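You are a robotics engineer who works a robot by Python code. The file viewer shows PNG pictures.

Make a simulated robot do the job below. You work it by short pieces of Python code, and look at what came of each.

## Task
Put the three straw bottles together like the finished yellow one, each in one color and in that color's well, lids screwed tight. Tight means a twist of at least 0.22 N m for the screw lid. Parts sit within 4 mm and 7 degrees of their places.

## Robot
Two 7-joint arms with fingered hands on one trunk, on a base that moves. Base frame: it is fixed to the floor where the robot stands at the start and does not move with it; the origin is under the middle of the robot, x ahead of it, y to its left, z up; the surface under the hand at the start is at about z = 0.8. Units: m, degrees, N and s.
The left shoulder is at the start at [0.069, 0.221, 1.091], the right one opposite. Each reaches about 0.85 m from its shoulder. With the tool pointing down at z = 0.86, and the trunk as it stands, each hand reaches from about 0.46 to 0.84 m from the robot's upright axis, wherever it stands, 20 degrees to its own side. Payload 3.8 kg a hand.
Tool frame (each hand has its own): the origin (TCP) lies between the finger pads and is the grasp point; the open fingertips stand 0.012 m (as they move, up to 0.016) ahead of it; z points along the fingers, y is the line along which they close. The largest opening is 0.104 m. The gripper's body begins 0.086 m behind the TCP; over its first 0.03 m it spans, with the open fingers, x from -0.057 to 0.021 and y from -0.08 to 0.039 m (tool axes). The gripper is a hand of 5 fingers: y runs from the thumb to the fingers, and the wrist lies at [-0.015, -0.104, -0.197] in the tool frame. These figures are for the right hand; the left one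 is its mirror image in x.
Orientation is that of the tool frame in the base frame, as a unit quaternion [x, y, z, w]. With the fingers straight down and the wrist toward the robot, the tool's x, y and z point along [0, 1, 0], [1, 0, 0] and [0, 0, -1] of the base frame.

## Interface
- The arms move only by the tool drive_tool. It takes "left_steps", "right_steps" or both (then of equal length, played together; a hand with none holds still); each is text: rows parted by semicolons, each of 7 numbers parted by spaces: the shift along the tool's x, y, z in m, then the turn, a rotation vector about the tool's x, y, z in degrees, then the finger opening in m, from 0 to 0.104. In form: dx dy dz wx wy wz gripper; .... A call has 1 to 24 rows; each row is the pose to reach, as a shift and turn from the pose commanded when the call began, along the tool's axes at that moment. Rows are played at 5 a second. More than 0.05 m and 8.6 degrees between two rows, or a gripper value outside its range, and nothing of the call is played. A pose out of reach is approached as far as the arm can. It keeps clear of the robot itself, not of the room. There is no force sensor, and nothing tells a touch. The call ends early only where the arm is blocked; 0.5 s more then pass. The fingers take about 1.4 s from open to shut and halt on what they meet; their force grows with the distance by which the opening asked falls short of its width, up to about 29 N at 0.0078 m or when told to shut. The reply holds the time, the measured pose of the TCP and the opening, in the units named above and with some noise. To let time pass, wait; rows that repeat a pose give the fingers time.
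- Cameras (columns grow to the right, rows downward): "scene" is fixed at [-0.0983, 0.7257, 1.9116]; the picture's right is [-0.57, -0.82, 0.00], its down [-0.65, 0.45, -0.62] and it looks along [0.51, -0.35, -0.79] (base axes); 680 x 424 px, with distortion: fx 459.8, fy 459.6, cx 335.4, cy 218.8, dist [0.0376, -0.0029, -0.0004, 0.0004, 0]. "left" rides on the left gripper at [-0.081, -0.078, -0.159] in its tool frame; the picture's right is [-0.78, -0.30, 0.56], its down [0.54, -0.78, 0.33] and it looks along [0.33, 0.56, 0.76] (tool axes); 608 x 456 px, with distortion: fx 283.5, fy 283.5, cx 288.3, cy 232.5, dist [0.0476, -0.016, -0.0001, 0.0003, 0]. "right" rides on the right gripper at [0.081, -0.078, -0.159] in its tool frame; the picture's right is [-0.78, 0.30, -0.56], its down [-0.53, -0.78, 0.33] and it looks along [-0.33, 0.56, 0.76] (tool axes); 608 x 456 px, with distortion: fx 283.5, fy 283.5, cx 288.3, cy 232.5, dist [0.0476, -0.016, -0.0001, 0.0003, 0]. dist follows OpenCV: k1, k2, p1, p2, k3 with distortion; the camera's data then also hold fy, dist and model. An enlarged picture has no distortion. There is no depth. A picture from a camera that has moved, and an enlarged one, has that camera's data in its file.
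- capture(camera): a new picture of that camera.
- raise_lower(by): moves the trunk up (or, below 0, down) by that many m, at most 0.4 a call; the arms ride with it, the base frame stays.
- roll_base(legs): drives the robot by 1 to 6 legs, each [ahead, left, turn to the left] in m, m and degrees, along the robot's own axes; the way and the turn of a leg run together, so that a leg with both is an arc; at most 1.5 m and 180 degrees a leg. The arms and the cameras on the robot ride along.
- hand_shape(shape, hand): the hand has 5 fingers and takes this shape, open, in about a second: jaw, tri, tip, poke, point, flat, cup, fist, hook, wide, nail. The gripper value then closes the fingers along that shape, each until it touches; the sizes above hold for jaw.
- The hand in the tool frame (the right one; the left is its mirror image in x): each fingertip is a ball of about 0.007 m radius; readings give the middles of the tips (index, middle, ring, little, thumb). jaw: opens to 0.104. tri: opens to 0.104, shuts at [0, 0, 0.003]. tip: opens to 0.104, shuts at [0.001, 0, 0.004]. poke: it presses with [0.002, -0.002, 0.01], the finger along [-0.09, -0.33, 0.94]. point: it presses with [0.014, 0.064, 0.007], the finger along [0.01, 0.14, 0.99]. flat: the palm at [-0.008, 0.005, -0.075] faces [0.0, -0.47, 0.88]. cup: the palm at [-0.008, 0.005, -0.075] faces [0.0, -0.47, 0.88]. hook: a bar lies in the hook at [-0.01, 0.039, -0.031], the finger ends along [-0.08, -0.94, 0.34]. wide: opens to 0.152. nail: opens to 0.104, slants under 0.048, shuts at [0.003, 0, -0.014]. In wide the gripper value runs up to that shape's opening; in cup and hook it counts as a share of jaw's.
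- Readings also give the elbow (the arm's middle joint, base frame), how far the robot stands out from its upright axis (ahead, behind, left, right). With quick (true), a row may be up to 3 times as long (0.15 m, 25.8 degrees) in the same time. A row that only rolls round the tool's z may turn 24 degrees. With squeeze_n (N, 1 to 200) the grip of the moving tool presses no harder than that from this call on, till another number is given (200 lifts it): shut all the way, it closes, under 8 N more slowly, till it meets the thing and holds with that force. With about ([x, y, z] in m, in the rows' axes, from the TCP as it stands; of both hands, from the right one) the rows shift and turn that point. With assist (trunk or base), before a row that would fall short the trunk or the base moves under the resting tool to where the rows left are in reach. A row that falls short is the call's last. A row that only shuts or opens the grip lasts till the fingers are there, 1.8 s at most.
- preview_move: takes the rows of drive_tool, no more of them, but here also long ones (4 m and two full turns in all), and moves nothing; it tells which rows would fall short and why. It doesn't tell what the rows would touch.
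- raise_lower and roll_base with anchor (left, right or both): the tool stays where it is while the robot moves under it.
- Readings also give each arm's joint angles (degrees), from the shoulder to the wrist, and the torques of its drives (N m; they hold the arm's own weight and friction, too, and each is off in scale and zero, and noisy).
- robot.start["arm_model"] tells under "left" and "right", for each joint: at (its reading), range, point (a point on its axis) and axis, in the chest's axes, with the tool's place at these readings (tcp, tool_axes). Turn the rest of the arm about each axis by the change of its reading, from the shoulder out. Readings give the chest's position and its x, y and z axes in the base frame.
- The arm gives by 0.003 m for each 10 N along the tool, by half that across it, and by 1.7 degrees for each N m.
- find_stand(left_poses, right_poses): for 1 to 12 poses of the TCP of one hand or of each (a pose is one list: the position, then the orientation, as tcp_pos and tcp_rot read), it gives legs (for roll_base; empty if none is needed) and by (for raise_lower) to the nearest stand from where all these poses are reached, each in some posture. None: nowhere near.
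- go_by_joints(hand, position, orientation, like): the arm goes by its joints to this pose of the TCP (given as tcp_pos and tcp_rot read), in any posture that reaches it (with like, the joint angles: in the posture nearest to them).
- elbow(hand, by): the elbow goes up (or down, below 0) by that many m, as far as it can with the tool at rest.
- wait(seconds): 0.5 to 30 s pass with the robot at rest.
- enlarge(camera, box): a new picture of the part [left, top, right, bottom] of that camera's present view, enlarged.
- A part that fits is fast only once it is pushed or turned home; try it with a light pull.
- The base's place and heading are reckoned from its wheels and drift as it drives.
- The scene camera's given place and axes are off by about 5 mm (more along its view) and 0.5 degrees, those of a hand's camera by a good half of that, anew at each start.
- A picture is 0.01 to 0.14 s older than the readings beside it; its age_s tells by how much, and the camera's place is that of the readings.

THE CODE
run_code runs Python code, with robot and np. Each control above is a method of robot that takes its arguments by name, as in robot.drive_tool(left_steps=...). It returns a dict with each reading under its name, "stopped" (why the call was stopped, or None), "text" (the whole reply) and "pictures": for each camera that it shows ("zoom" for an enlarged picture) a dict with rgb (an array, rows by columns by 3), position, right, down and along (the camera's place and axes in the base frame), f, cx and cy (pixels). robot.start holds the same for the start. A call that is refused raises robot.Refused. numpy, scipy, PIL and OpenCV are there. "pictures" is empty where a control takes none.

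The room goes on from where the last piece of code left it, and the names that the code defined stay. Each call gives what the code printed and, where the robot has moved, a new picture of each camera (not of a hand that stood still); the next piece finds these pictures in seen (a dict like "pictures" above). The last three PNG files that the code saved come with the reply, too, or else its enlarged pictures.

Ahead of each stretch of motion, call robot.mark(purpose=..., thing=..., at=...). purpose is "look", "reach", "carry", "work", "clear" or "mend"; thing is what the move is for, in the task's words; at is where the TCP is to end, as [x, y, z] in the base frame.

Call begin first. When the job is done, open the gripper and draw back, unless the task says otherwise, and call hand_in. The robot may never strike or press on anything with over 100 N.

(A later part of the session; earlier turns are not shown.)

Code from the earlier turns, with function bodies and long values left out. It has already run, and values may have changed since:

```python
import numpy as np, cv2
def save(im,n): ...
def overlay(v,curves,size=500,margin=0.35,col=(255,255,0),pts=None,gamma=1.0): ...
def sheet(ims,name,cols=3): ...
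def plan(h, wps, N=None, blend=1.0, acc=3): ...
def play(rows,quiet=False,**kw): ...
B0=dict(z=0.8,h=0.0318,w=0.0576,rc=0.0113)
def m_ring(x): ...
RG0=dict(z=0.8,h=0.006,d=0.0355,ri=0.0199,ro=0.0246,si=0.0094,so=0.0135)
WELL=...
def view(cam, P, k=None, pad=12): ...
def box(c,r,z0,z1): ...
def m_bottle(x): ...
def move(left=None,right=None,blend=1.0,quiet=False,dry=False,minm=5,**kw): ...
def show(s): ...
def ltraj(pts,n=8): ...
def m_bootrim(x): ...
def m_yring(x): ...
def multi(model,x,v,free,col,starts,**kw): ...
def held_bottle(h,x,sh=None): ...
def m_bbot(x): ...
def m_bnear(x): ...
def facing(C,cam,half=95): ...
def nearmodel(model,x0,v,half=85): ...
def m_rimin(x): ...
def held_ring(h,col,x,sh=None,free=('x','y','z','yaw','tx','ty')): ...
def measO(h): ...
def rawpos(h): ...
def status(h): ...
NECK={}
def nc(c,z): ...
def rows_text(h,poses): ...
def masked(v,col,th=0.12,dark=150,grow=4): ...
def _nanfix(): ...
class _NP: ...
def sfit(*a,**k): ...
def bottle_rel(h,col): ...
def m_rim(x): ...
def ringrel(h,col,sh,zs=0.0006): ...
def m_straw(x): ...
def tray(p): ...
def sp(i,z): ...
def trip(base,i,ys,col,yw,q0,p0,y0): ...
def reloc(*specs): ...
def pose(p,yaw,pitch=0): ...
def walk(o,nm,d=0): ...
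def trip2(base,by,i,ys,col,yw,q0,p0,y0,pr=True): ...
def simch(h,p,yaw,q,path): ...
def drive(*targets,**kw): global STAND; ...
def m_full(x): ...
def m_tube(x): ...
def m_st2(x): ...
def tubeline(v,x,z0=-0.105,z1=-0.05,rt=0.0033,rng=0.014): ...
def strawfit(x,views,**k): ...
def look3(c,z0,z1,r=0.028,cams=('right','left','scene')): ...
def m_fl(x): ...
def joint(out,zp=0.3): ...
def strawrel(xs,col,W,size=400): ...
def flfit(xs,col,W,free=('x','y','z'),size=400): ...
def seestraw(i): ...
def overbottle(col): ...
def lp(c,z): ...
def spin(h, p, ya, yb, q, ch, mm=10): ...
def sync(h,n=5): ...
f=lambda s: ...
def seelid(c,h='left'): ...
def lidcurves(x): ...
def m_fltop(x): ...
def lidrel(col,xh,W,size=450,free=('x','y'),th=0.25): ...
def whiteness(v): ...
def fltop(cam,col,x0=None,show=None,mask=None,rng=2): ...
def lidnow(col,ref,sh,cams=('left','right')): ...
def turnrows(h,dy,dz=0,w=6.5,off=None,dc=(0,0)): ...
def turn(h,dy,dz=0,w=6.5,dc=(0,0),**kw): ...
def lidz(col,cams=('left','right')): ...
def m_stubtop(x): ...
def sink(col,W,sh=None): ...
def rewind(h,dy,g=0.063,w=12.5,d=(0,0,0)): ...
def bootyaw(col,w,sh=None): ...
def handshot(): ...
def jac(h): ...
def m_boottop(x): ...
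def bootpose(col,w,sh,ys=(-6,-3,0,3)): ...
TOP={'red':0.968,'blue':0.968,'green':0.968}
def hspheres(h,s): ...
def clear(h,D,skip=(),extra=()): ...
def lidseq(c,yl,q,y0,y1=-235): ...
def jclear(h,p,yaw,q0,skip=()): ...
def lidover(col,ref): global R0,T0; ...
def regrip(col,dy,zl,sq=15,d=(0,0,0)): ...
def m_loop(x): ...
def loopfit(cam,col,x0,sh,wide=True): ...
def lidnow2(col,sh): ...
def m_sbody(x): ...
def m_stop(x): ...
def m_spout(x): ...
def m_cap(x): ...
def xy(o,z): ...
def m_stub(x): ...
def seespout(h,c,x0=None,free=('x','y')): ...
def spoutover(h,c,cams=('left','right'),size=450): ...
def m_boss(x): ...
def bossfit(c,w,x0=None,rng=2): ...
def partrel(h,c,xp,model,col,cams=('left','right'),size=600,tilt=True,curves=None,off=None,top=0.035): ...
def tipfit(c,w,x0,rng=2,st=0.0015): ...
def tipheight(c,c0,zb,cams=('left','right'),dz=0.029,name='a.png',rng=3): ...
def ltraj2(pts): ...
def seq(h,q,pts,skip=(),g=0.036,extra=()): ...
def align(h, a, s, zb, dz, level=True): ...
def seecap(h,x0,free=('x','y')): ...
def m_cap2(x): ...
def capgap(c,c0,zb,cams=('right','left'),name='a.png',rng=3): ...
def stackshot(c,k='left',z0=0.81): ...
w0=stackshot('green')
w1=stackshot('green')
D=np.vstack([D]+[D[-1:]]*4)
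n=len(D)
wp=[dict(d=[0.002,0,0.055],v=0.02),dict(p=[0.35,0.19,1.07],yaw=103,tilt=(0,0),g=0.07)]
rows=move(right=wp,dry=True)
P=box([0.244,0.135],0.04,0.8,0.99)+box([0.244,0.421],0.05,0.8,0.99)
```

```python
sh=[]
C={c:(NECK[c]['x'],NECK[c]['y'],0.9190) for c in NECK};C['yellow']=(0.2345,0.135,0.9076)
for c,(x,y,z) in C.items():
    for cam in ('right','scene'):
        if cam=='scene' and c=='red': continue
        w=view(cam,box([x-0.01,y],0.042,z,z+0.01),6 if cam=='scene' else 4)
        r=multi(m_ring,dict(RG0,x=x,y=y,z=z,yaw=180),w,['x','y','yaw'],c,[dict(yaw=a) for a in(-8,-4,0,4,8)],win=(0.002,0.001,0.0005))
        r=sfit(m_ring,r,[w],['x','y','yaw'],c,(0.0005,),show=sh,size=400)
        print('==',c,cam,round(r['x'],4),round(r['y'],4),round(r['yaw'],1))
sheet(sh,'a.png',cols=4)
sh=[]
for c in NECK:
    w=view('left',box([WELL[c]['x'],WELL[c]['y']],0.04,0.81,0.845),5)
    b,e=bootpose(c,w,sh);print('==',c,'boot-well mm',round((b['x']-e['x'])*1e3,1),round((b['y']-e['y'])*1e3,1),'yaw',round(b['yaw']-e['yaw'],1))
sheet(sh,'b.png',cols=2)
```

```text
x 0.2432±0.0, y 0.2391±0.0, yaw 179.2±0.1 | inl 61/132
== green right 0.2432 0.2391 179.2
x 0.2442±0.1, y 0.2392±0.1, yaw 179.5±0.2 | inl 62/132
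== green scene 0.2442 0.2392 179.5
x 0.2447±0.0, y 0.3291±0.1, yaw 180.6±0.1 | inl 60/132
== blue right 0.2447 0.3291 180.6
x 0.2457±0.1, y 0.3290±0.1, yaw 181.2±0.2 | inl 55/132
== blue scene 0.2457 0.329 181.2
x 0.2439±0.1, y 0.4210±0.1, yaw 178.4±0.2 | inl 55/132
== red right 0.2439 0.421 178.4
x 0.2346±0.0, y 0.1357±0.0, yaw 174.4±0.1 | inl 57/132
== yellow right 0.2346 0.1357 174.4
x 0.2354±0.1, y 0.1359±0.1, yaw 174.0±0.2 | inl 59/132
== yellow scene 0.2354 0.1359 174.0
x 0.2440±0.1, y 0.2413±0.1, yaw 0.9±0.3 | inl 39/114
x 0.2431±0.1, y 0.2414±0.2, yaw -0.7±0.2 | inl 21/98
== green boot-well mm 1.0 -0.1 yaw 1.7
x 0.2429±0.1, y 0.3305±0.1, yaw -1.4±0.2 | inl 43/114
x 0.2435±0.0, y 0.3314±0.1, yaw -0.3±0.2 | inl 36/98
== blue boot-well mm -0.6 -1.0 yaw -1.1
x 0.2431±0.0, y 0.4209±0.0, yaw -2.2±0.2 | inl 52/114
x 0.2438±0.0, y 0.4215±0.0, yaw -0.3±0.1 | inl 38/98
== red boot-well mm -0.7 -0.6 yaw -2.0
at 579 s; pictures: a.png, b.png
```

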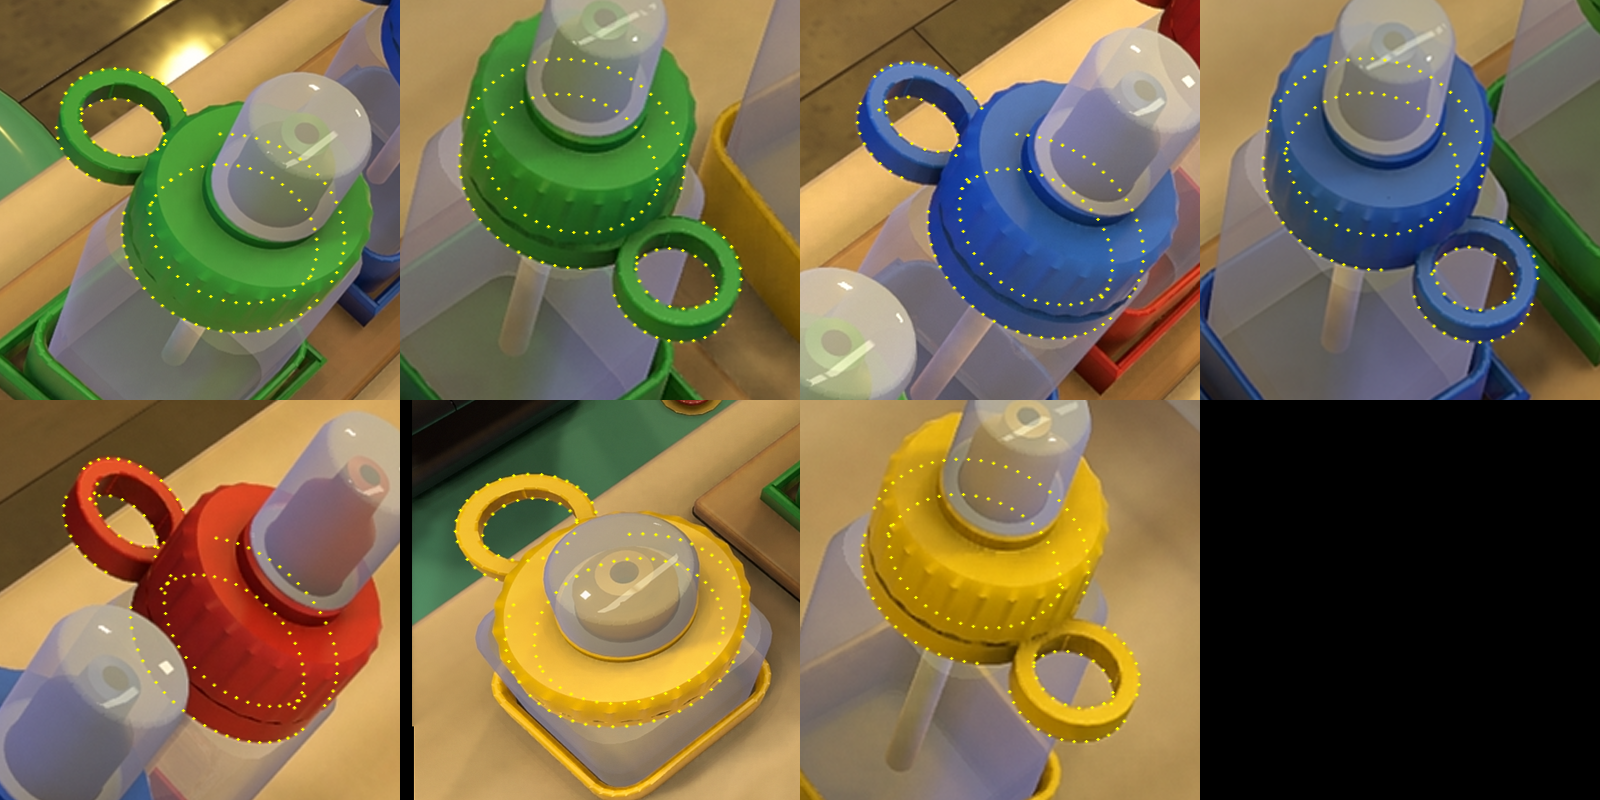

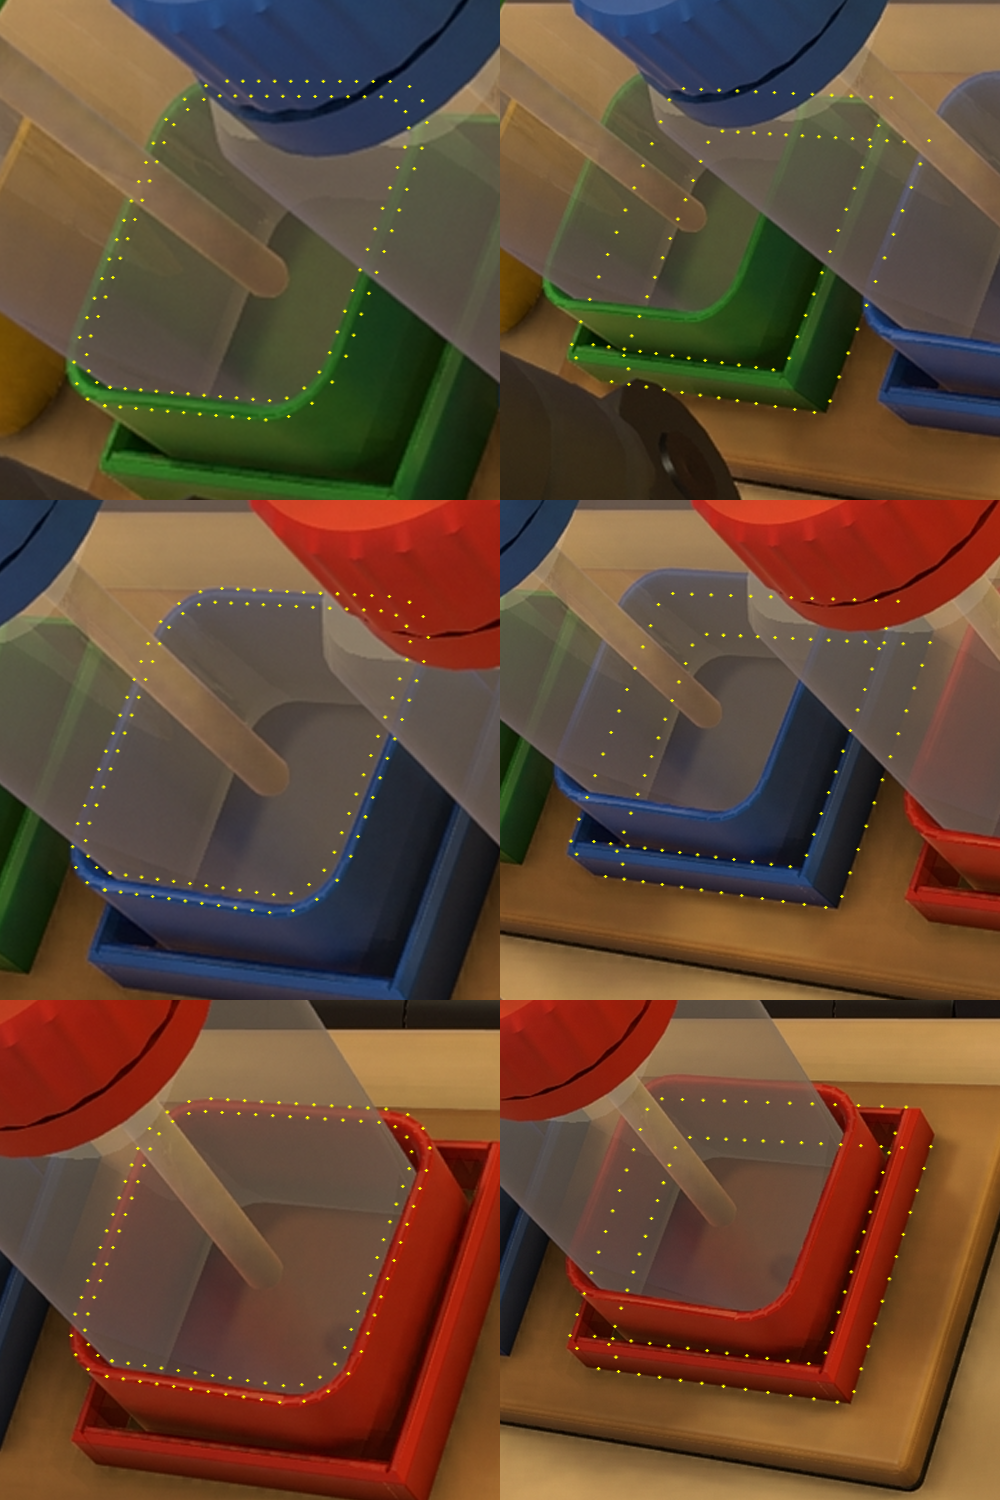

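```python
sh=[]
for cam in ('scene','right'):
    w=view(cam,box([0.235,0.1358],0.04,0.8,0.835),6 if cam=='scene' else 4)
    x0=dict(B0,x=0.235,y=0.1358,z=0.7993,yaw=0,wi=0.0515,rci=0.0085)
    b=multi(m_boottop,x0,w,['x','y','yaw'],'yellow',[dict(yaw=y) for y in(-9,-6,-3,0,3)],win=(0.0015,0.0008,0.0005))
    b=sfit(m_boottop,b,[w],['x','y','yaw'],'yellow',(0.0005,),show=sh,size=500);print('==',cam,b['yaw'])
for c in ('green','blue'):
    w=view('scene',box([WELL[c]['x'],WELL[c]['y']],0.04,0.81,0.845),6)
    s2=[];b,e=bootpose(c,w,s2);sh.append(s2[0]);print('==',c,round(b['yaw'],1),round(e['yaw'],1))
sheet(sh,'a.png',cols=2)
status('left');status('right')
```

```text
x 0.2349±0.1, y 0.1364±0.1, yaw -5.4±0.3 | inl 50/114
== scene -5.413305450001343
x 0.2349±0.0, y 0.1356±0.0, yaw -5.2±0.1 | inl 44/114
== right -5.189321242806575
x 0.2449±0.1, y 0.2394±0.1, yaw -0.3±0.3 | inl 45/114
x 0.2439±0.1, y 0.2408±0.1, yaw -0.3±0.2 | inl 22/98
== green -0.3 -0.3
x 0.2446±0.1, y 0.3300±0.1, yaw -1.9±0.3 | inl 45/114
x 0.2441±0.1, y 0.3305±0.1, yaw -0.3±0.2 | inl 38/98
== blue -1.9 -0.3
left p [0.4104 0.5012 1.0271] yaw -135.3 tilt [ 0. -0.] err [ 0.4  1.2 -2.9] raw [ 1.  -0.2 -3.4] g 0.0357 
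   q [61, 33, -52, 51, 90, -110, -118] tq [23.08, 2.8, 4.49, 3.55, 0.36, -0.36, -0.06]
right p [0.3497 0.191  1.0714] yaw 102.9 tilt [-0.3  0.2] err [-0.3  1.   1.4] raw [-0.4  0.1  0.5] g 0.0673 
   q [77, 40, -85, 91, 111, -66, -60] tq [18.07, 0.71, 6.26, 0.67, 0.63, 0.31, 0.22]
at 579 s; pictures: a.png
```

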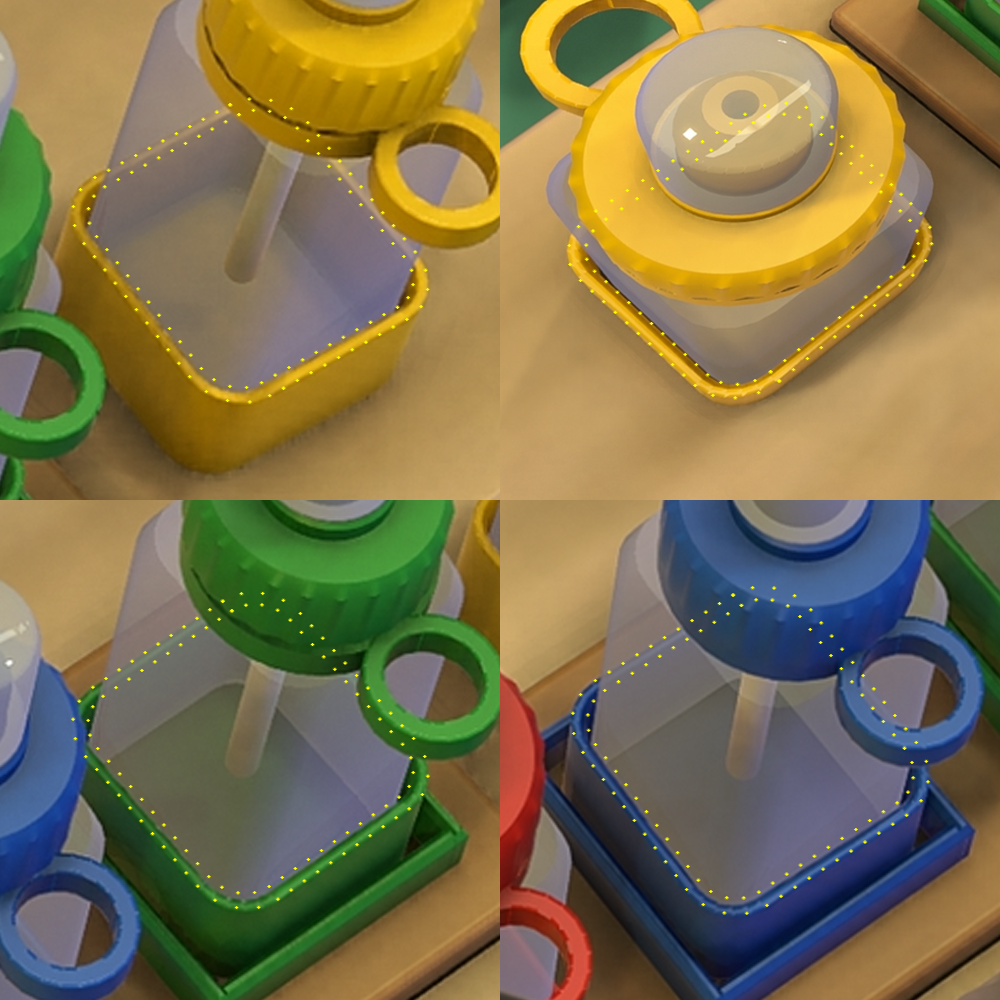

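Request:
hand_in()

```text
Handed in.
```

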